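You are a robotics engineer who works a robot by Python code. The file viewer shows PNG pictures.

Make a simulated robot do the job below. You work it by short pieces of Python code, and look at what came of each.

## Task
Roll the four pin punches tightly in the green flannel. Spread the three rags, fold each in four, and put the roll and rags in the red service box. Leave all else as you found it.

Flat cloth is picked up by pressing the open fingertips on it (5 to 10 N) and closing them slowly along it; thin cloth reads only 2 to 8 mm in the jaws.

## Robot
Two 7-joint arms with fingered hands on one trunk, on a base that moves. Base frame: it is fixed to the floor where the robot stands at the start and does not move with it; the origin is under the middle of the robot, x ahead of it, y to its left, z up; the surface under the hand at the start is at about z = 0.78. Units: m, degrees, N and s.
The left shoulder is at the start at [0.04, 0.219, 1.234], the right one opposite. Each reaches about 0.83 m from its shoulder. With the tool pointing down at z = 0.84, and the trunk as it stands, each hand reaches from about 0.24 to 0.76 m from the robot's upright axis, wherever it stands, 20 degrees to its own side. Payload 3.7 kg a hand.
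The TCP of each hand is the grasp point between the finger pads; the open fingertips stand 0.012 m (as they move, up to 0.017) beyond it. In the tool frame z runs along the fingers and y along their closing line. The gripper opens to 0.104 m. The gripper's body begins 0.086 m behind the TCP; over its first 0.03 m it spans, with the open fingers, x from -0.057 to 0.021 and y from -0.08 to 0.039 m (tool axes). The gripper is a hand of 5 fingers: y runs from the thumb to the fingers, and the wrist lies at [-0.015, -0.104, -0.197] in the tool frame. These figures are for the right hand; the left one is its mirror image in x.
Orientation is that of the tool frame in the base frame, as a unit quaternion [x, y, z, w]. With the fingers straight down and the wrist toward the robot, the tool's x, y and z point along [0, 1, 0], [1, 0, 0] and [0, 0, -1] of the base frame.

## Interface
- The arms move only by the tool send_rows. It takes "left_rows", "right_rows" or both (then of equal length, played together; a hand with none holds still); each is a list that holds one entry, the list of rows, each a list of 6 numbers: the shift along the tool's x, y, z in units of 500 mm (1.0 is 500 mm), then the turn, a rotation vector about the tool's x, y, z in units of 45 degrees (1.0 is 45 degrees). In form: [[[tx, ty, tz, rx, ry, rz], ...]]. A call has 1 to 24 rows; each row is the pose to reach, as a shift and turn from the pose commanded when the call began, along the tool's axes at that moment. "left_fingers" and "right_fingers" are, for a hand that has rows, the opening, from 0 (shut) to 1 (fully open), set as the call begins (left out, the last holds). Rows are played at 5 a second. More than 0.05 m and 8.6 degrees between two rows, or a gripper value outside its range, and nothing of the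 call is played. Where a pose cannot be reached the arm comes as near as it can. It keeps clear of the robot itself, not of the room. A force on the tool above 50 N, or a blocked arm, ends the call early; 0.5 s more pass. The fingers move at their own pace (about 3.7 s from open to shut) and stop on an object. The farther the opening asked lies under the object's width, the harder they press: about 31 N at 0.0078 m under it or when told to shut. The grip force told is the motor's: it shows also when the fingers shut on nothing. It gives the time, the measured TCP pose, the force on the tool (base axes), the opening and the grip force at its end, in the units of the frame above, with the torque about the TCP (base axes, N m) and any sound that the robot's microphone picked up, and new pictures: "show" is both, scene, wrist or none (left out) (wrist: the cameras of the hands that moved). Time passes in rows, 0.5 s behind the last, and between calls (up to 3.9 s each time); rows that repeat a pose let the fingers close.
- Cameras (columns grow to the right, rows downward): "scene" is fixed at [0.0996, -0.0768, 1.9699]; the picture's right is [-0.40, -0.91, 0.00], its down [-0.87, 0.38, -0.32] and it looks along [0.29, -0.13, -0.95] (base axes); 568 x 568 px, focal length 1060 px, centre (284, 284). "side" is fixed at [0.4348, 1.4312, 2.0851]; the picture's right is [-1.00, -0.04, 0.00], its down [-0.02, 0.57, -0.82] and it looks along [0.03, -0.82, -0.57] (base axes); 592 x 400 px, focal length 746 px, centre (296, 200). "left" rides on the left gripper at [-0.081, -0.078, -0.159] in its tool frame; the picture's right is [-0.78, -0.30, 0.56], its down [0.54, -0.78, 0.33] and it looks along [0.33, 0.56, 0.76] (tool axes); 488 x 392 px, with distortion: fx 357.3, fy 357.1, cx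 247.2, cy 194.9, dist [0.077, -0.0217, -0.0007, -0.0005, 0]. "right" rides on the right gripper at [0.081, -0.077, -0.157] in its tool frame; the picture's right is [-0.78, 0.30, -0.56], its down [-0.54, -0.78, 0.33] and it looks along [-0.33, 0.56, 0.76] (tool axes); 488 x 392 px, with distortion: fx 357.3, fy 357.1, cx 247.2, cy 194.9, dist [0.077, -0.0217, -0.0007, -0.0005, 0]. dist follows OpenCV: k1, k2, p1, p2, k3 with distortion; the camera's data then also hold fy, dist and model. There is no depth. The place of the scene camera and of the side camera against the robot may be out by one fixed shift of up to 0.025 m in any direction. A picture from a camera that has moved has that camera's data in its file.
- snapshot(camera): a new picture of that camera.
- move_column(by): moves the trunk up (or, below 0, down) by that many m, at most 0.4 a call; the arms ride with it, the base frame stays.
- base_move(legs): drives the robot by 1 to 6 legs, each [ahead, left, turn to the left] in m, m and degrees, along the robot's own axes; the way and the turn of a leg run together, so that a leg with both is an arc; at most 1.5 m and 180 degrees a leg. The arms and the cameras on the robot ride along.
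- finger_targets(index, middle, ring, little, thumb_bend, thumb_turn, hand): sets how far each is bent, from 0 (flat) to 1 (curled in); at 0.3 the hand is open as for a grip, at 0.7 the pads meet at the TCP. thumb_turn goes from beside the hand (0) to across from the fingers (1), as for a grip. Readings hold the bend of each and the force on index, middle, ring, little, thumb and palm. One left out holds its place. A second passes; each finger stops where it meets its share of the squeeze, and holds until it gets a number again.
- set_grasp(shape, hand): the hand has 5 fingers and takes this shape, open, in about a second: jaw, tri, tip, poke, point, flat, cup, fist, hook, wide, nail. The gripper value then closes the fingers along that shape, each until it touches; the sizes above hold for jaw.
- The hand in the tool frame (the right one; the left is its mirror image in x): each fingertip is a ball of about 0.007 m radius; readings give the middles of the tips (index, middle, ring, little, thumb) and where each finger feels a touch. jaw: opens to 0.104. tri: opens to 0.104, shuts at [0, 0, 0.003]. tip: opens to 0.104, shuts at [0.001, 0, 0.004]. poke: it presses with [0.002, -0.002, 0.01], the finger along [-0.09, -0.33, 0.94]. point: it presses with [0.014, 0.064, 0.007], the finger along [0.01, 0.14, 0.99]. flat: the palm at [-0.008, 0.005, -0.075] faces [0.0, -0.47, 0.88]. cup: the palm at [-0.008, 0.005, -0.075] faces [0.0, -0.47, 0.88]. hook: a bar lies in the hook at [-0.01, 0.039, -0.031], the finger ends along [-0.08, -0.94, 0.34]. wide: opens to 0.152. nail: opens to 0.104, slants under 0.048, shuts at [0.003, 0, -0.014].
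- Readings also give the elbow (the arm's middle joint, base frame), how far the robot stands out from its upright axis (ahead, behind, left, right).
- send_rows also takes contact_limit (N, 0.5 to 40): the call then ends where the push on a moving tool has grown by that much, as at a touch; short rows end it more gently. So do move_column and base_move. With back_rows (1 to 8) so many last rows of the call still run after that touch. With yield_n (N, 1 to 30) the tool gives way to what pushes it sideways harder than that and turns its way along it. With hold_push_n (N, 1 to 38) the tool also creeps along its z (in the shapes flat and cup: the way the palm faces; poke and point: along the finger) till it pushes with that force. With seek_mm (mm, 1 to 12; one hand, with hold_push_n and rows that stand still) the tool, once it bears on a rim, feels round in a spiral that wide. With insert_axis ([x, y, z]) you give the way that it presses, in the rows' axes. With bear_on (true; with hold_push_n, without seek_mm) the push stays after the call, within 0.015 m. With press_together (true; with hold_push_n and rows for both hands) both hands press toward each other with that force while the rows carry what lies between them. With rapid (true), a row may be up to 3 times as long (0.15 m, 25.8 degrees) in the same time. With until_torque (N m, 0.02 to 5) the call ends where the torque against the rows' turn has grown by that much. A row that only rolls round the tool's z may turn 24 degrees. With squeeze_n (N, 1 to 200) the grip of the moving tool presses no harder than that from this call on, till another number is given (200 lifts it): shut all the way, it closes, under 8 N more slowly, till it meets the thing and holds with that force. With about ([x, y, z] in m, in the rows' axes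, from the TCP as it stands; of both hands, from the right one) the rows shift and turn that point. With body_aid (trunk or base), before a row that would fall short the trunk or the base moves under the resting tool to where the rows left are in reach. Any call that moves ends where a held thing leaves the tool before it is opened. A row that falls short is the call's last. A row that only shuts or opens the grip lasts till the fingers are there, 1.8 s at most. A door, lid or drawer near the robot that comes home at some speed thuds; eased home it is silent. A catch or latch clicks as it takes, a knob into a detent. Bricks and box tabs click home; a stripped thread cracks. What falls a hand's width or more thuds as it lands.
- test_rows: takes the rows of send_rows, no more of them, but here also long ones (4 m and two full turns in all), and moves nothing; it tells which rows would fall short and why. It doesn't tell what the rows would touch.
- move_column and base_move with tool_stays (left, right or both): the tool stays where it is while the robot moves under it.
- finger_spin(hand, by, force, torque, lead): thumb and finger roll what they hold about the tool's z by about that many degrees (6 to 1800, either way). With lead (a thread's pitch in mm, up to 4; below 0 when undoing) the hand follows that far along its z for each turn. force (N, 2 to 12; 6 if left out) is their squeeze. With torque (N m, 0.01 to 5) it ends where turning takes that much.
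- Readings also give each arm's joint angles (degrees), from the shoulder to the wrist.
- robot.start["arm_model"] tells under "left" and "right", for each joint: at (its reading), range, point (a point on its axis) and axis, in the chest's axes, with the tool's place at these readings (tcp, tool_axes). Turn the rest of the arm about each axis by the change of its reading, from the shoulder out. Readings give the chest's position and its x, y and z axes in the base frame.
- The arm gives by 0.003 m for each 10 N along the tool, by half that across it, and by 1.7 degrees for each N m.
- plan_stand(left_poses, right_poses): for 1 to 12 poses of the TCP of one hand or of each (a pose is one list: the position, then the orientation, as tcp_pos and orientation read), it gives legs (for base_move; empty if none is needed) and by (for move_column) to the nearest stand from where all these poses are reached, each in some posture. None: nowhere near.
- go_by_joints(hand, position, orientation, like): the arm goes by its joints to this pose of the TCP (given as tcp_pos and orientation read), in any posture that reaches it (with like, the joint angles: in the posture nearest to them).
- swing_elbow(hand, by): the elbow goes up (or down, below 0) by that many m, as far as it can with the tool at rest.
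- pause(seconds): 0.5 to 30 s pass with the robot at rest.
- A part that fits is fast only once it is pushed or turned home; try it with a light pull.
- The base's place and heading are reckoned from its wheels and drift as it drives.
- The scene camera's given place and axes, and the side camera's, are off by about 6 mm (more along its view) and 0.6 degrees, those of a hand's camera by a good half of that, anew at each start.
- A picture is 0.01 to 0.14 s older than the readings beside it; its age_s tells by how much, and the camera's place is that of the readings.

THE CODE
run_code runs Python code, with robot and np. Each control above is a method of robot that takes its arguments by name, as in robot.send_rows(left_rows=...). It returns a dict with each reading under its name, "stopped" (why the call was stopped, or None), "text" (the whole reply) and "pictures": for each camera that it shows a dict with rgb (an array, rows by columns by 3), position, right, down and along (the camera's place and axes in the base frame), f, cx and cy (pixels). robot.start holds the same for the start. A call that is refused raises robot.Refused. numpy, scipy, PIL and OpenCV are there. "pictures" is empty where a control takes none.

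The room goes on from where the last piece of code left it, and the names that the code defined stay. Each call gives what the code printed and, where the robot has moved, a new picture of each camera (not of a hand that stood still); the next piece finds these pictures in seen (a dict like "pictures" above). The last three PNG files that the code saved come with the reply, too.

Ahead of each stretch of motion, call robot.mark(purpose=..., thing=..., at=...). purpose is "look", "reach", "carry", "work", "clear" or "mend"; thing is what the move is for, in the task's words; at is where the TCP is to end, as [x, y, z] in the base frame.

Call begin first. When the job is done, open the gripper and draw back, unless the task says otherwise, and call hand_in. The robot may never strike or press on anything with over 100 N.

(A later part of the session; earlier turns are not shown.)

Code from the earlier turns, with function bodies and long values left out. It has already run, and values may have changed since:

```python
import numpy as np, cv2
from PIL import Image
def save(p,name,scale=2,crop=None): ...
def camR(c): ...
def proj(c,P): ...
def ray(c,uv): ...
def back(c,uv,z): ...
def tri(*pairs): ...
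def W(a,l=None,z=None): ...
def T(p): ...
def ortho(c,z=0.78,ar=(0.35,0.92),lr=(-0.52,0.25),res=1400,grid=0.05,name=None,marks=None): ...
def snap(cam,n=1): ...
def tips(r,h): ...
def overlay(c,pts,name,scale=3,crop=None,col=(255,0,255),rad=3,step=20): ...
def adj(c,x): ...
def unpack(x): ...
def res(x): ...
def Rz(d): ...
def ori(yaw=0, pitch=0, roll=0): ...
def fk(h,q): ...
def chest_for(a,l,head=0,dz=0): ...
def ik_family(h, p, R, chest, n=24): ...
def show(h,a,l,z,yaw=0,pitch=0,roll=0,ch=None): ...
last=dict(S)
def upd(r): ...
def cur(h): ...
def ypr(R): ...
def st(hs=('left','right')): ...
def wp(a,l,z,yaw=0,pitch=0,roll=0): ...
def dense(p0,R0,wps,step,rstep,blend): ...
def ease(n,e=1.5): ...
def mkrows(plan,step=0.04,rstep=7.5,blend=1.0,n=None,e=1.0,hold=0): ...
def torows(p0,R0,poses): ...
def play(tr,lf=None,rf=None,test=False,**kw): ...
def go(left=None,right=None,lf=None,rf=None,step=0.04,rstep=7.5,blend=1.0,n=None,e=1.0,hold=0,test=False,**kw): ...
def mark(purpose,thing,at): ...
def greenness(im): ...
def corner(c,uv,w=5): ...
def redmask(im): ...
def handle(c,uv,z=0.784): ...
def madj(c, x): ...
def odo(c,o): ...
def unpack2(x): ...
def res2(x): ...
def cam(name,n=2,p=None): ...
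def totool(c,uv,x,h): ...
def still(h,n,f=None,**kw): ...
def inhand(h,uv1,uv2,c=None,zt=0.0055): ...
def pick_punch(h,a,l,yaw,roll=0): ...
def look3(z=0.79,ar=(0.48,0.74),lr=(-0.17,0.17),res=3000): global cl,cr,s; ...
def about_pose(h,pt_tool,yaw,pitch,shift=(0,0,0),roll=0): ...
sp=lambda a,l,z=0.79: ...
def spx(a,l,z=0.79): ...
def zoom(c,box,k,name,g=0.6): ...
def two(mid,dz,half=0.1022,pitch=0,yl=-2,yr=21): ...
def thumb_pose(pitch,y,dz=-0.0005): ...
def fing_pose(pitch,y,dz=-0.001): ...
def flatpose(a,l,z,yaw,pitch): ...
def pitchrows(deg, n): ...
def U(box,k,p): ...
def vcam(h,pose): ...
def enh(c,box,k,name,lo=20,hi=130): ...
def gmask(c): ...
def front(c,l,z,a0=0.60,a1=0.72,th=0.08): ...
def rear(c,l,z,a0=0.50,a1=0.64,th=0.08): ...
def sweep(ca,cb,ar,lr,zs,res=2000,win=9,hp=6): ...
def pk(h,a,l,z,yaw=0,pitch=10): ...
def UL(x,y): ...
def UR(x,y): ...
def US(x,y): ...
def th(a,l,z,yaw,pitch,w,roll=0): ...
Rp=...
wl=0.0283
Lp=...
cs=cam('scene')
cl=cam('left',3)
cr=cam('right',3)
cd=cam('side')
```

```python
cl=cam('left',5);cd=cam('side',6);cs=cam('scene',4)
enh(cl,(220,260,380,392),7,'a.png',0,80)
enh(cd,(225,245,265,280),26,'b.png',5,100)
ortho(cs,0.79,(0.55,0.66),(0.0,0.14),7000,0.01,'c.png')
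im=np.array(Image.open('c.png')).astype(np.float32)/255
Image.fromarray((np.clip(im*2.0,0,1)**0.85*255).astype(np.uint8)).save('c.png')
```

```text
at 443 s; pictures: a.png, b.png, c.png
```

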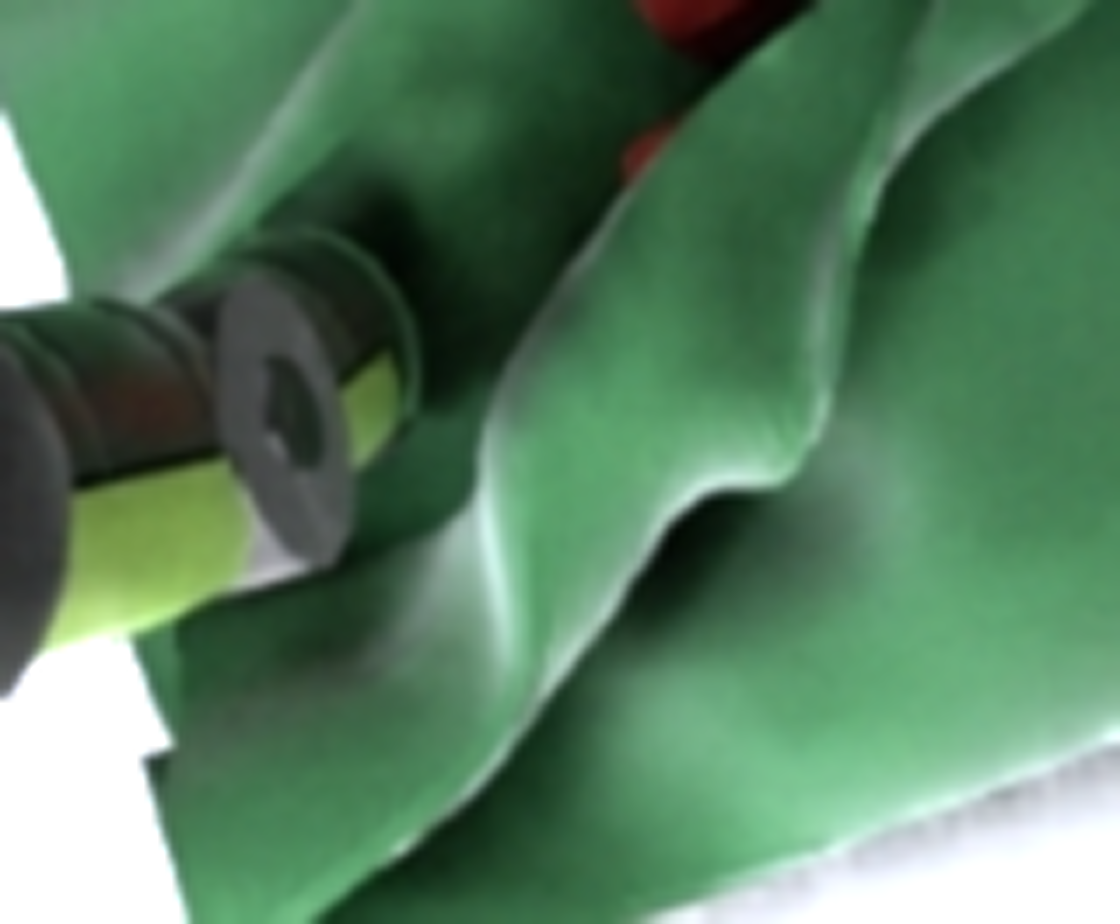

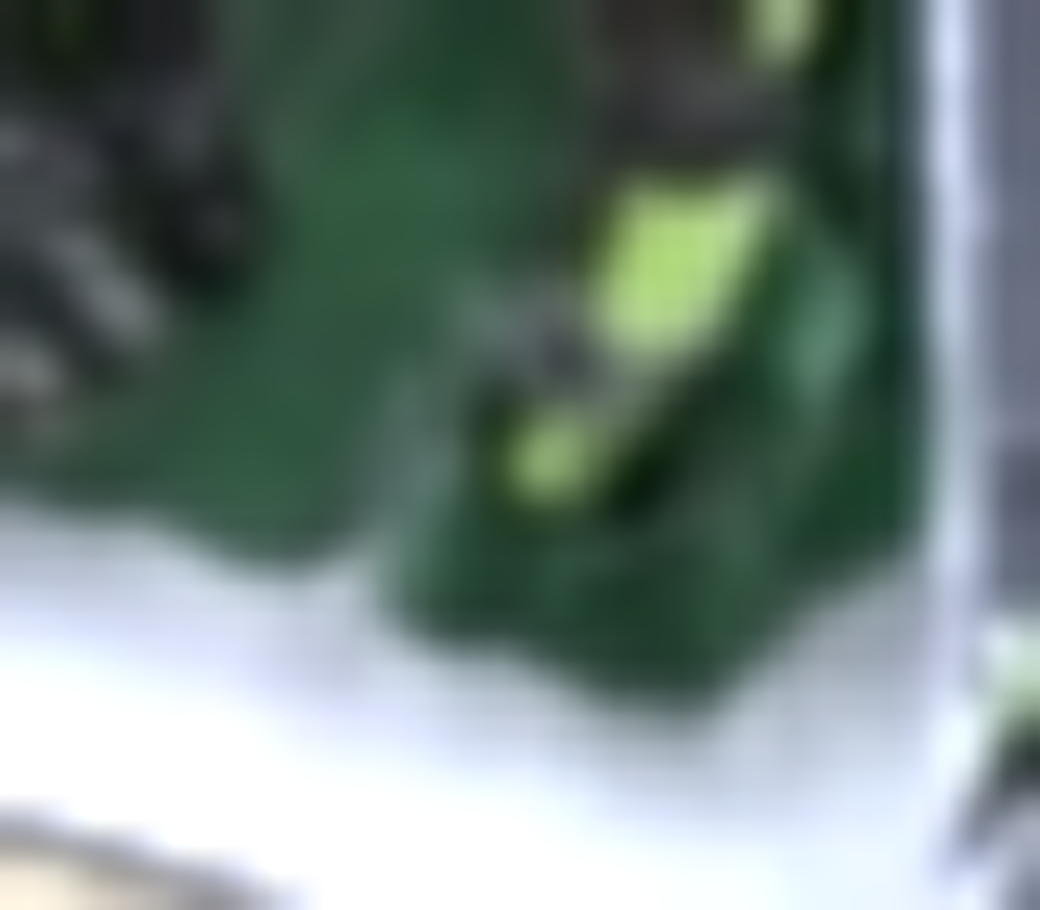

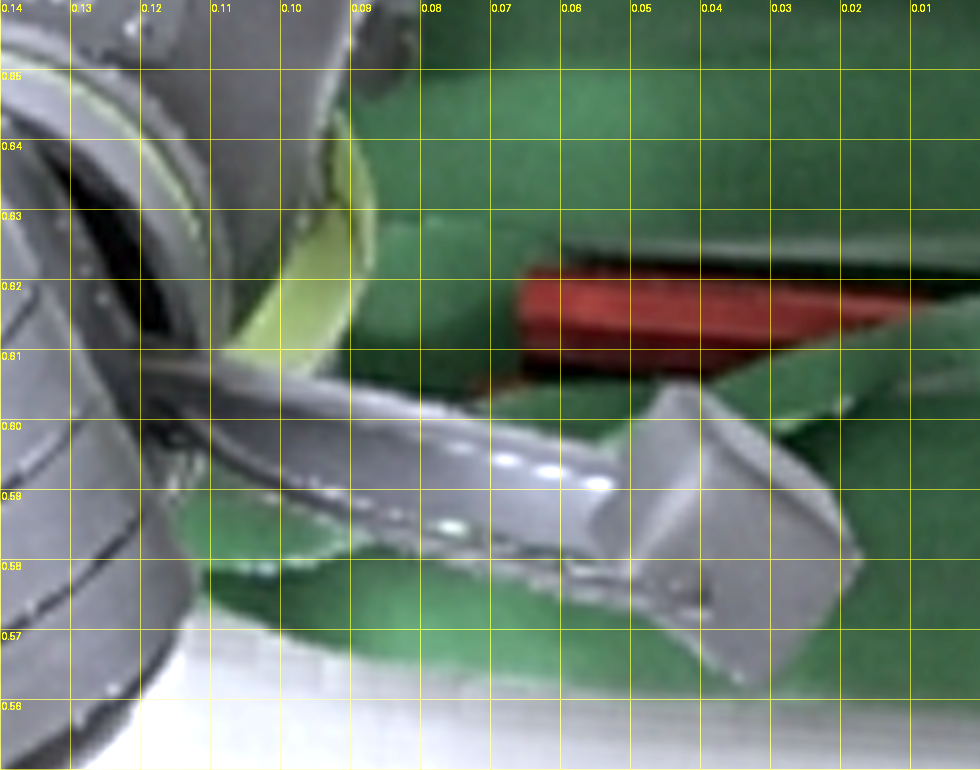

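```python
mark('reach','green flannel',[0.620,0.098,0.795])
go(left=[wp(0.631,0.092,0.828,-9,4,0)],step=0.02)
go(left=[wp(0.621,0.098,0.828,-8,2,0),wp(0.621,0.098,0.820,-8,2,0)+(0.004,),wp(0.621,0.098,0.800,-8,2,0)+(0.007,)],
   right=[wp(0.624,-0.099,0.806,8,1,0),wp(0.625,-0.099,0.802,8,1,0),wp(0.625,-0.099,0.7945,8,1,0)],lf=0.62,rf=0.34,step=0.008)
still(['left','right'],3,None,hold_push_n=6)
st()
print(T(tips(last,'left').T).T.round(4));print(T(tips(last,'right').T).T.round(4))
cs=cam('scene');cl=cam('left',3);cr=cam('right',3);cd=cam('side')
enh(cl,(150,130,488,392),3,'a.png',0,90)
enh(cr,(0,130,338,392),3,'b.png',0,110)
```

```text
left tcp [0.6207 0.0978 0.7963] ypr [-8.1  1.9  0.1] F [ 0.1 -0.2  5.3] w 0.064 gf 0.1 ff [0.0, 0.0, 0.1, 0.0, 0.0, 0.0] elbow [0.372 0.385 0.965] q [41.5, 20.8, -65.8, 98.6, 13.4, -76.0, 58.2]
right tcp [ 0.6253 -0.0988  0.7902] ypr [ 8.   1.1 -0. ] F [-0.8  0.9  5.9] w 0.0351 gf 0.0 ff [0.0, 0.1, 0.1, 0.0, 0.0, 0.0] elbow [ 0.269 -0.258  0.905] q [16.0, 21.6, -23.8, 104.8, 13.9, -73.8, 21.0]
   t 447.3 stopped None
[[0.659  0.0866 0.7941]
 [0.6608 0.1025 0.7938]
 [0.6643 0.1207 0.7958]
 [0.668  0.1333 0.8093]
 [0.5814 0.1022 0.7922]]
[[ 0.6481 -0.0902  0.7865]
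 [ 0.6518 -0.1067  0.7864]
 [ 0.6532 -0.1237  0.7895]
 [ 0.6576 -0.1358  0.8028]
 [ 0.5995 -0.1019  0.7872]]
at 447 s; pictures: scene, right, left, side, a.png, b.png
```

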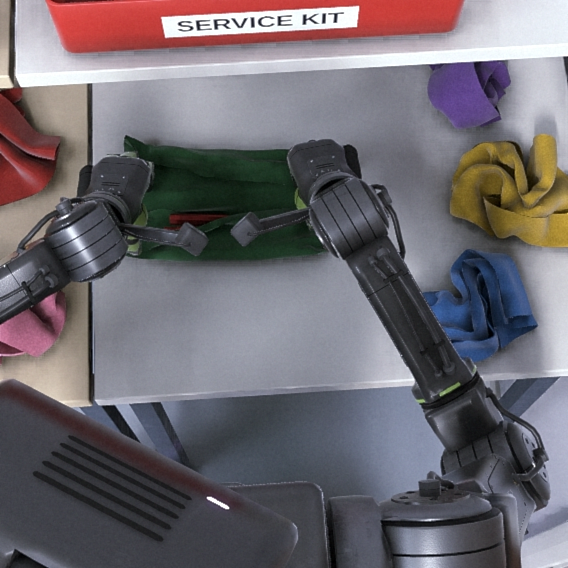

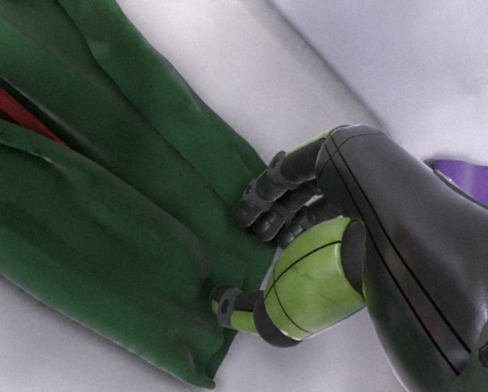

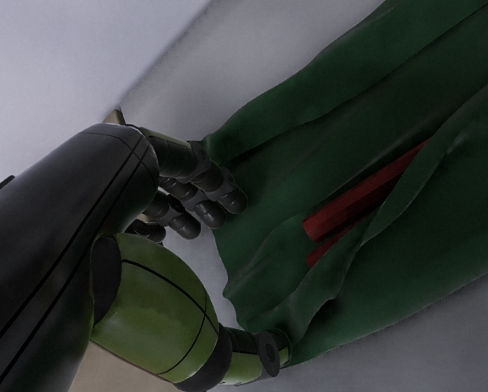

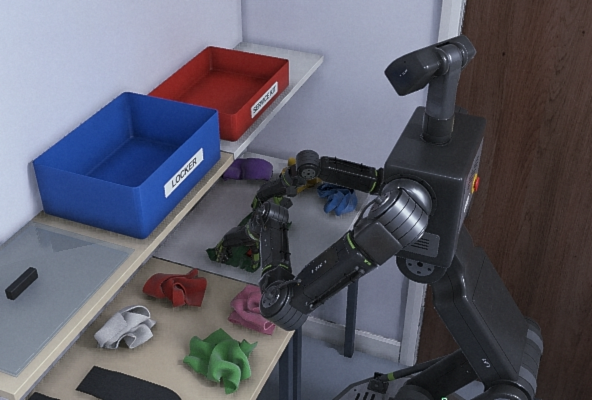

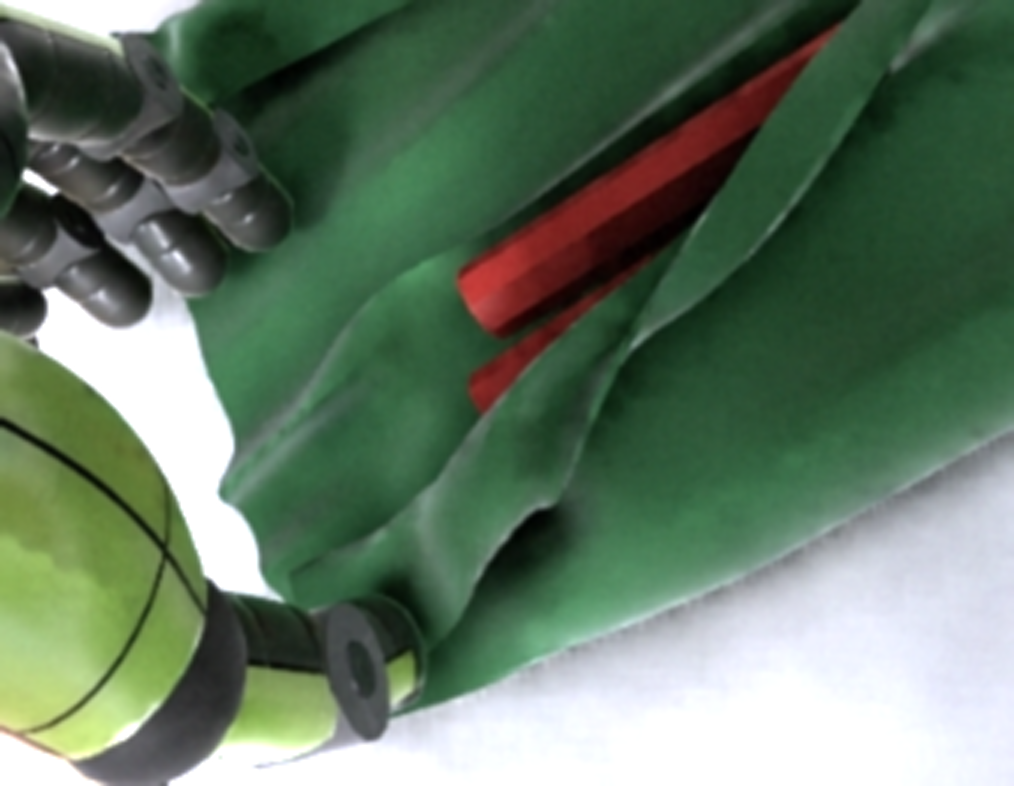

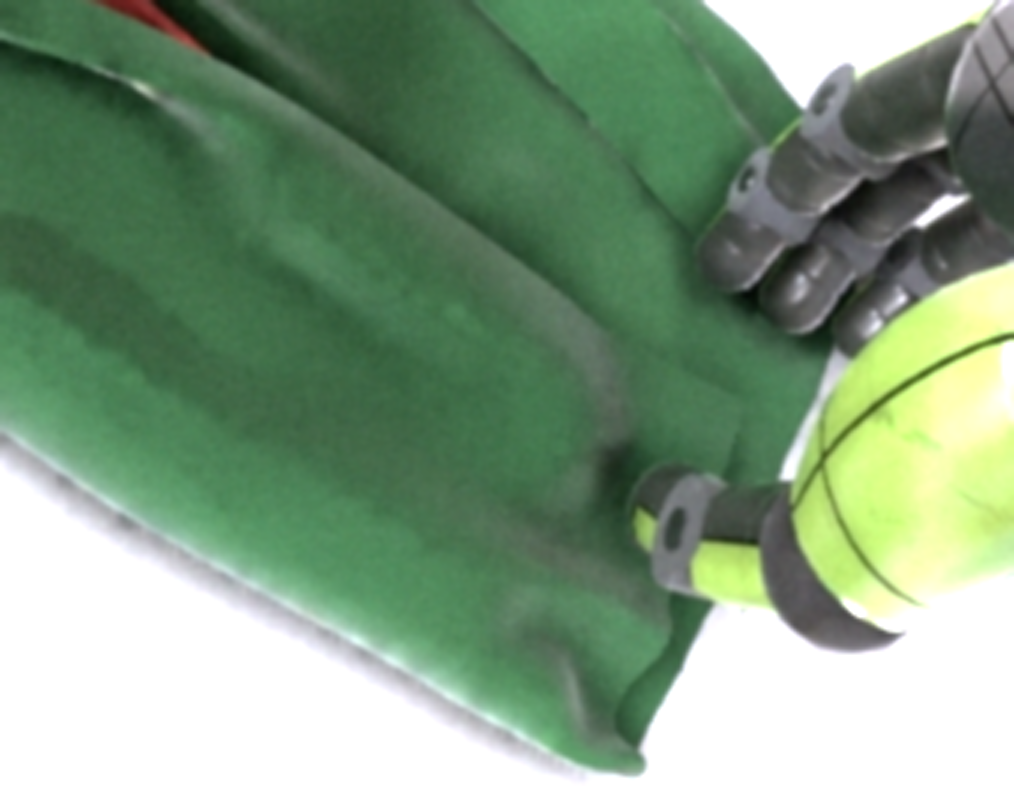

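```python
mark('work','green flannel',[0.615,0.098,0.83])
Lr=[[0,-0.004*min(1,(i+1)/12)/0.5,0,2.5/45*min(1,(i+1)/2),0,0] for i in range(14)]
Rr=[[0,-0.007*min(1,(i+1)/6)/0.5,0,0,0,0] for i in range(14)]
r=upd(robot.send_rows(left_rows=[Lr],right_rows=[Rr],left_fingers=0.0,right_fingers=0.0,hold_push_n=6,squeeze_n=24))
st()
cl0=cam('left',2);cr0=cam('right',2)
go(left=[wp(0.614,0.098,0.818,-8,0,0)],right=[wp(0.615,-0.099,0.813,8,1,0)],step=0.008)
st()
cs=cam('scene');cl=cam('left',3);cr=cam('right',3);cd=cam('side')
enh(cl,(150,60,488,392),3,'a.png',0,90)
enh(cr,(0,60,338,392),3,'b.png',0,110)
ortho(cs,0.785,(0.50,0.78),(-0.17,0.18),3000,0.05,'c.png')
```

```text
left tcp [0.6173 0.0978 0.7962] ypr [-8.1 -0.5  0.1] F [-1.5 -1.   6. ] w 0.0 gf 24.2 ff [0.1, 0.0, 0.1, 0.1, 0.0, 0.0] elbow [0.376 0.383 0.967] q [42.1, 20.3, -65.2, 97.8, 16.2, -77.5, 56.9]
right tcp [ 0.6184 -0.0991  0.7904] ypr [ 8.   1.2 -0.1] F [-0.6  0.4  5.9] w 0.0 gf 24.3 ff [0.1, 0.0, 0.1, 0.0, 0.0, 0.0] elbow [ 0.264 -0.26   0.904] q [14.8, 21.9, -23.7, 106.3, 13.5, -74.0, 21.3]
   t 450.6 stopped None
left tcp [0.6139 0.0982 0.8148] ypr [-8.1 -0.2 -0.1] F [-0.2 -1.2 -0.8] w 0.0 gf 23.9 ff [0.0, 0.1, 0.1, 0.0, 0.0, 0.0] elbow [0.377 0.387 0.97 ] q [42.7, 21.0, -64.2, 101.5, 16.9, -80.6, 57.0]
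right tcp [ 0.615  -0.0992  0.81  ] ypr [8.  0.9 0. ] F [-0.1  1.2 -0.7] w 0.0 gf 24.0 ff [0.0, 0.0, 0.0, 0.0, 0.1, 0.1] elbow [ 0.268 -0.262  0.906] q [15.7, 22.4, -23.1, 109.6, 14.6, -78.1, 21.6]
   t 452.0 stopped None
at 452 s; pictures: scene, right, left, side, a.png, b.png, c.png
```

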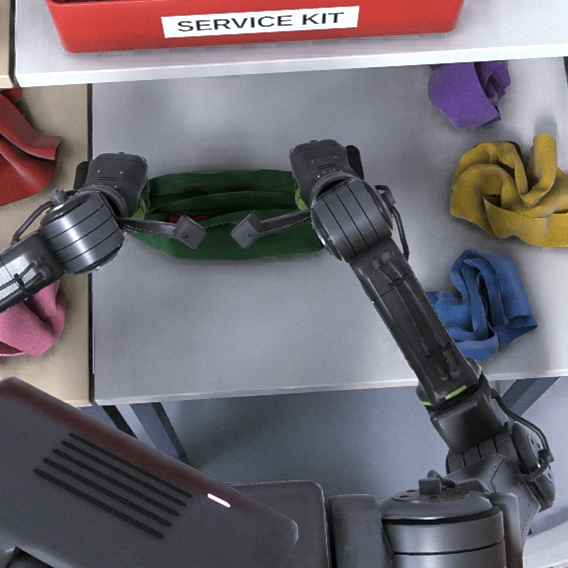

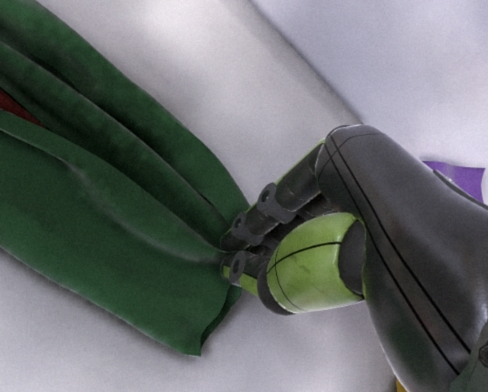

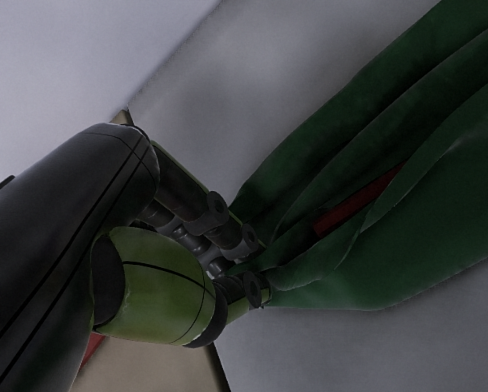

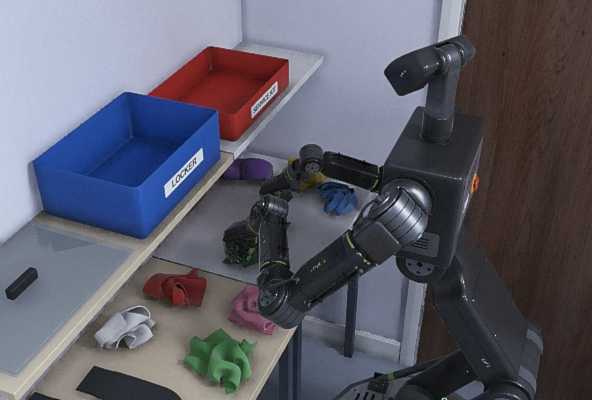

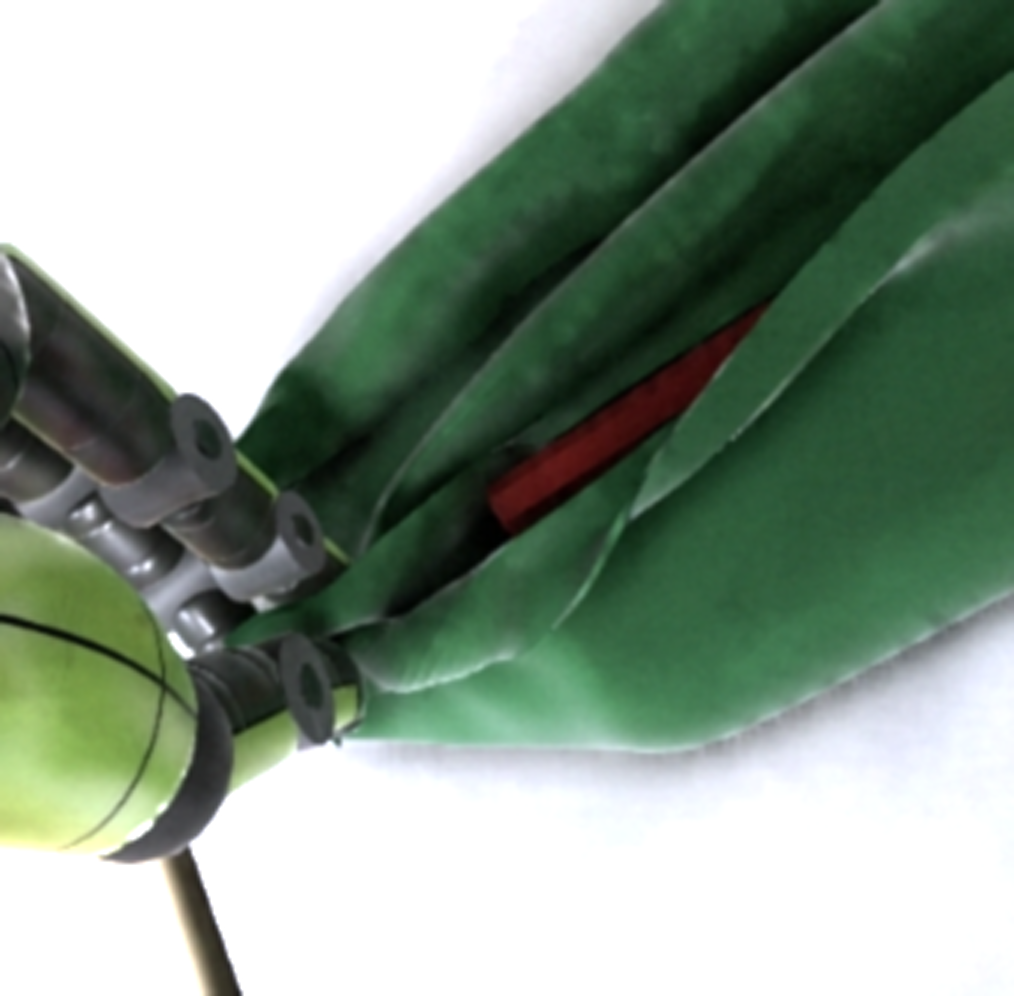

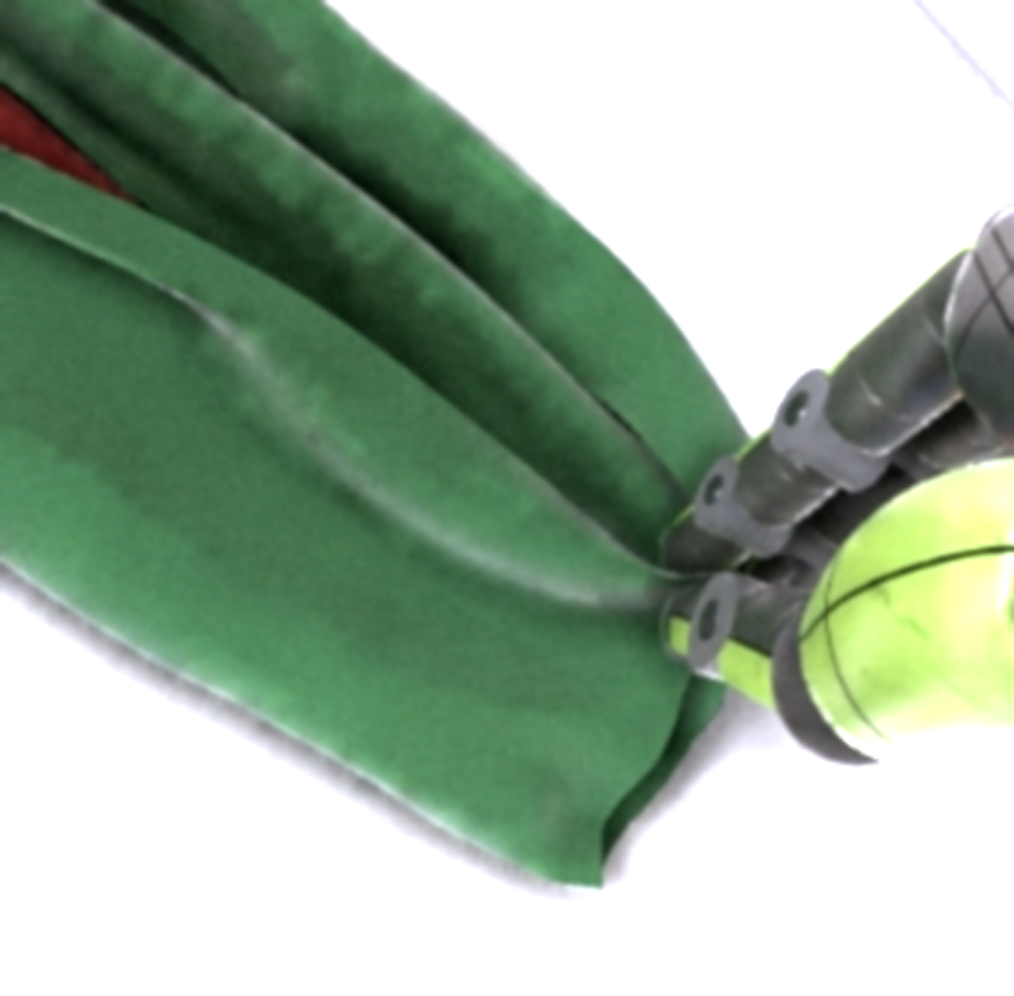

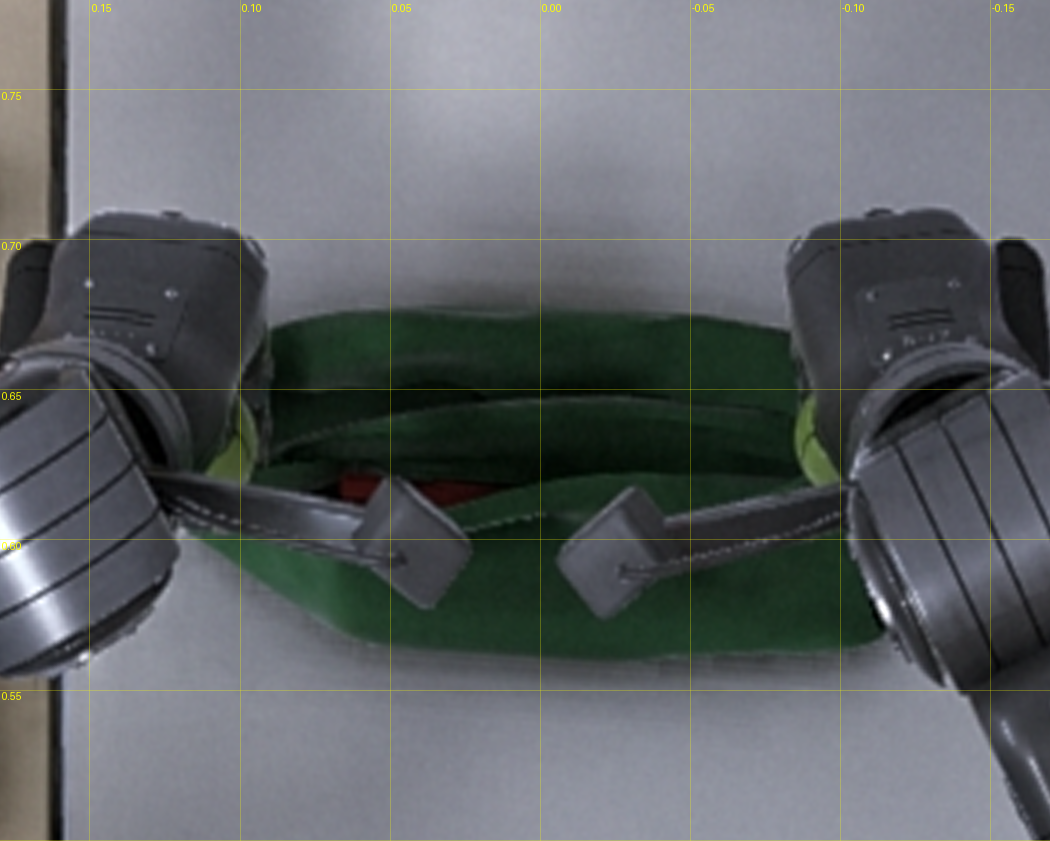

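```python
mark('work','green flannel',[0.60,0.098,0.84])
go(left=[wp(0.603,0.096,0.836,-8,0,0)],right=[wp(0.603,-0.097,0.840,8,1,0)],step=0.008)
st()
cs=cam('scene');cl=cam('left',3);cr=cam('right',3);cd=cam('side')
enh(cl,(150,60,488,392),3,'a.png',0,90)
enh(cr,(0,60,338,392),3,'b.png',0,110)
ortho(cs,0.79,(0.50,0.78),(-0.17,0.18),3000,0.05,'c.png')
```

```text
left tcp [0.603  0.0959 0.8358] ypr [-8.1 -0.1 -0.2] F [-0.1 -1.3 -2.2] w 0.0 gf 24.3 ff [0.0, 0.1, 0.0, 0.0, 0.0, 0.1] elbow [0.38  0.388 0.973] q [43.3, 21.1, -63.4, 105.7, 17.6, -84.8, 57.5]
right tcp [ 0.6034 -0.0977  0.8396] ypr [8.  0.9 0. ] F [-0.2  1.9 -1.8] w 0.0 gf 24.3 ff [0.0, 0.1, 0.0, 0.1, 0.0, 0.0] elbow [ 0.272 -0.265  0.909] q [16.6, 22.9, -22.3, 115.2, 15.5, -84.3, 22.6]
   t 453.8 stopped None
at 454 s; pictures: scene, right, left, side, a.png, b.png, c.png
```

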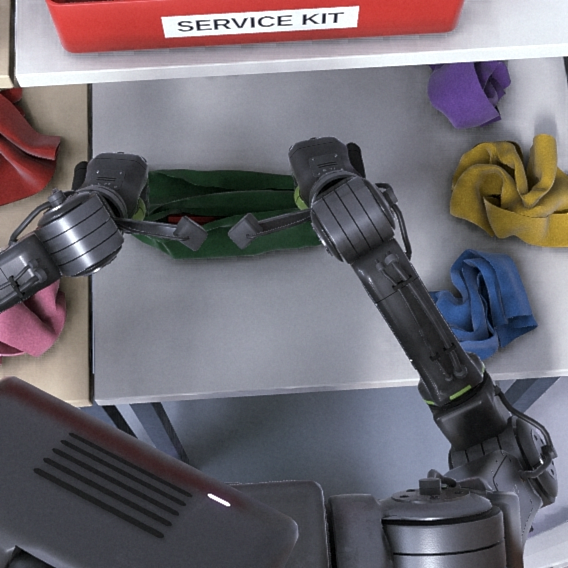

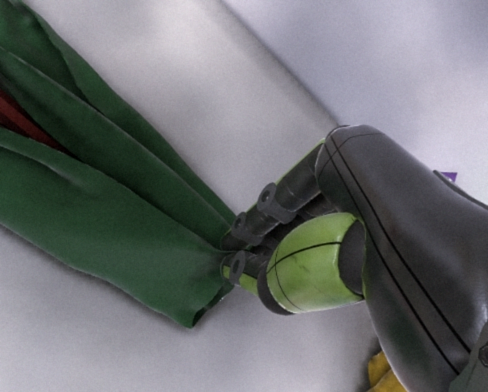

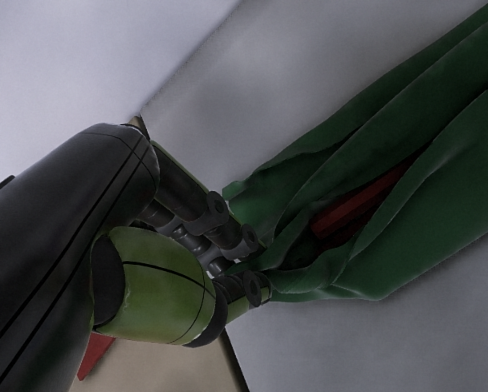

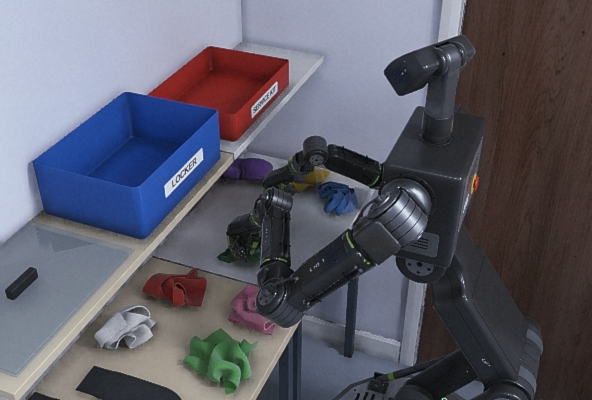

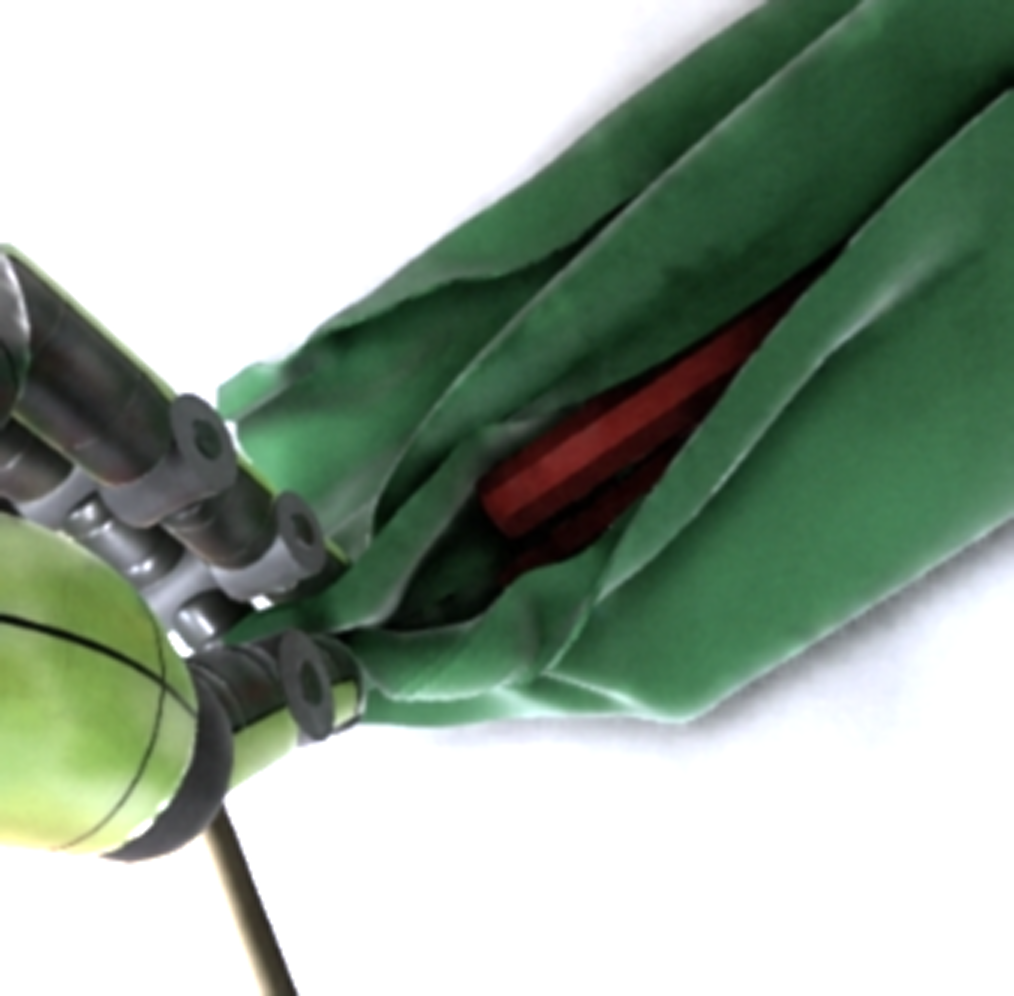

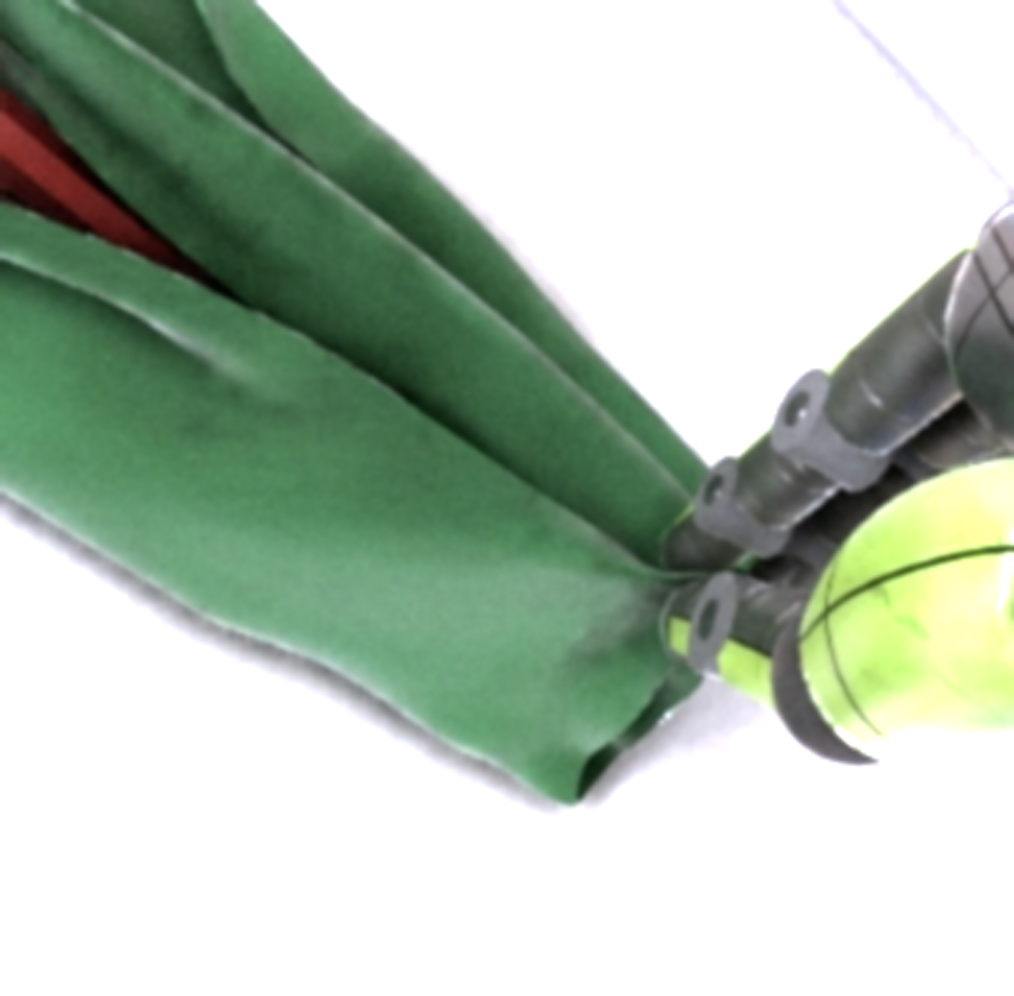

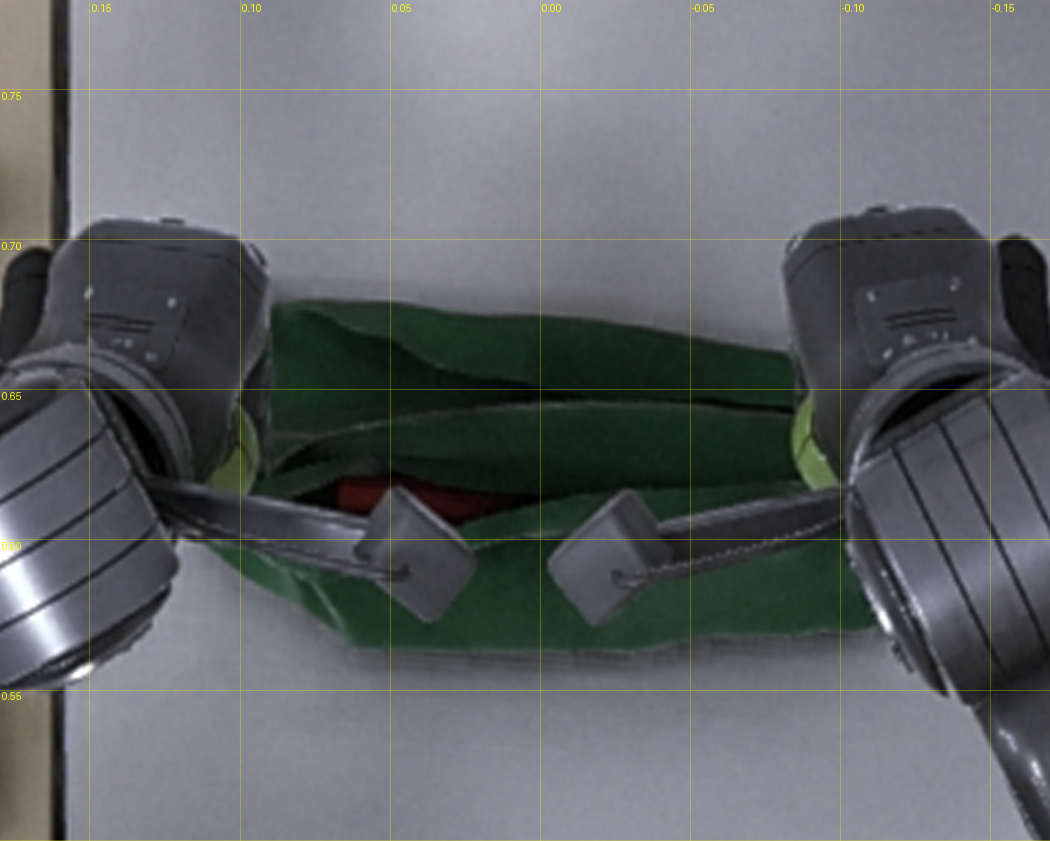

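```python
mark('work','green flannel',[0.595,0.088,0.86])
go(left=[wp(0.596,0.087,0.860,-14,0,0)],right=[wp(0.596,-0.088,0.864,14,1,0)],step=0.008)
st()
cs=cam('scene');cl=cam('left',3);cr=cam('right',3);cd=cam('side',3)
enh(cl,(150,60,488,392),3,'a.png',0,90)
enh(cr,(0,60,338,392),3,'b.png',0,110)
ortho(cs,0.80,(0.50,0.78),(-0.17,0.18),3000,0.05,'c.png')
```

```text
left tcp [0.5965 0.0874 0.8597] ypr [-13.6   0.2   0.1] F [-0.2 -0.7 -2.5] w 0.0 gf 23.6 ff [0.0, 0.0, 0.0, 0.1, 0.0, 0.0] elbow [0.387 0.389 0.981] q [45.5, 21.3, -62.9, 108.7, 21.1, -86.0, 53.3]
right tcp [ 0.5963 -0.0876  0.8644] ypr [14.3  0.9  0.1] F [-0.2  1.  -2.2] w 0.0 gf 23.7 ff [0.0, 0.0, 0.0, 0.0, 0.0, 0.0] elbow [ 0.283 -0.272  0.916] q [19.0, 24.1, -22.2, 118.2, 21.4, -87.2, 18.7]
   t 455.4 stopped None
at 456 s; pictures: scene, right, left, side, a.png, b.png, c.png
```

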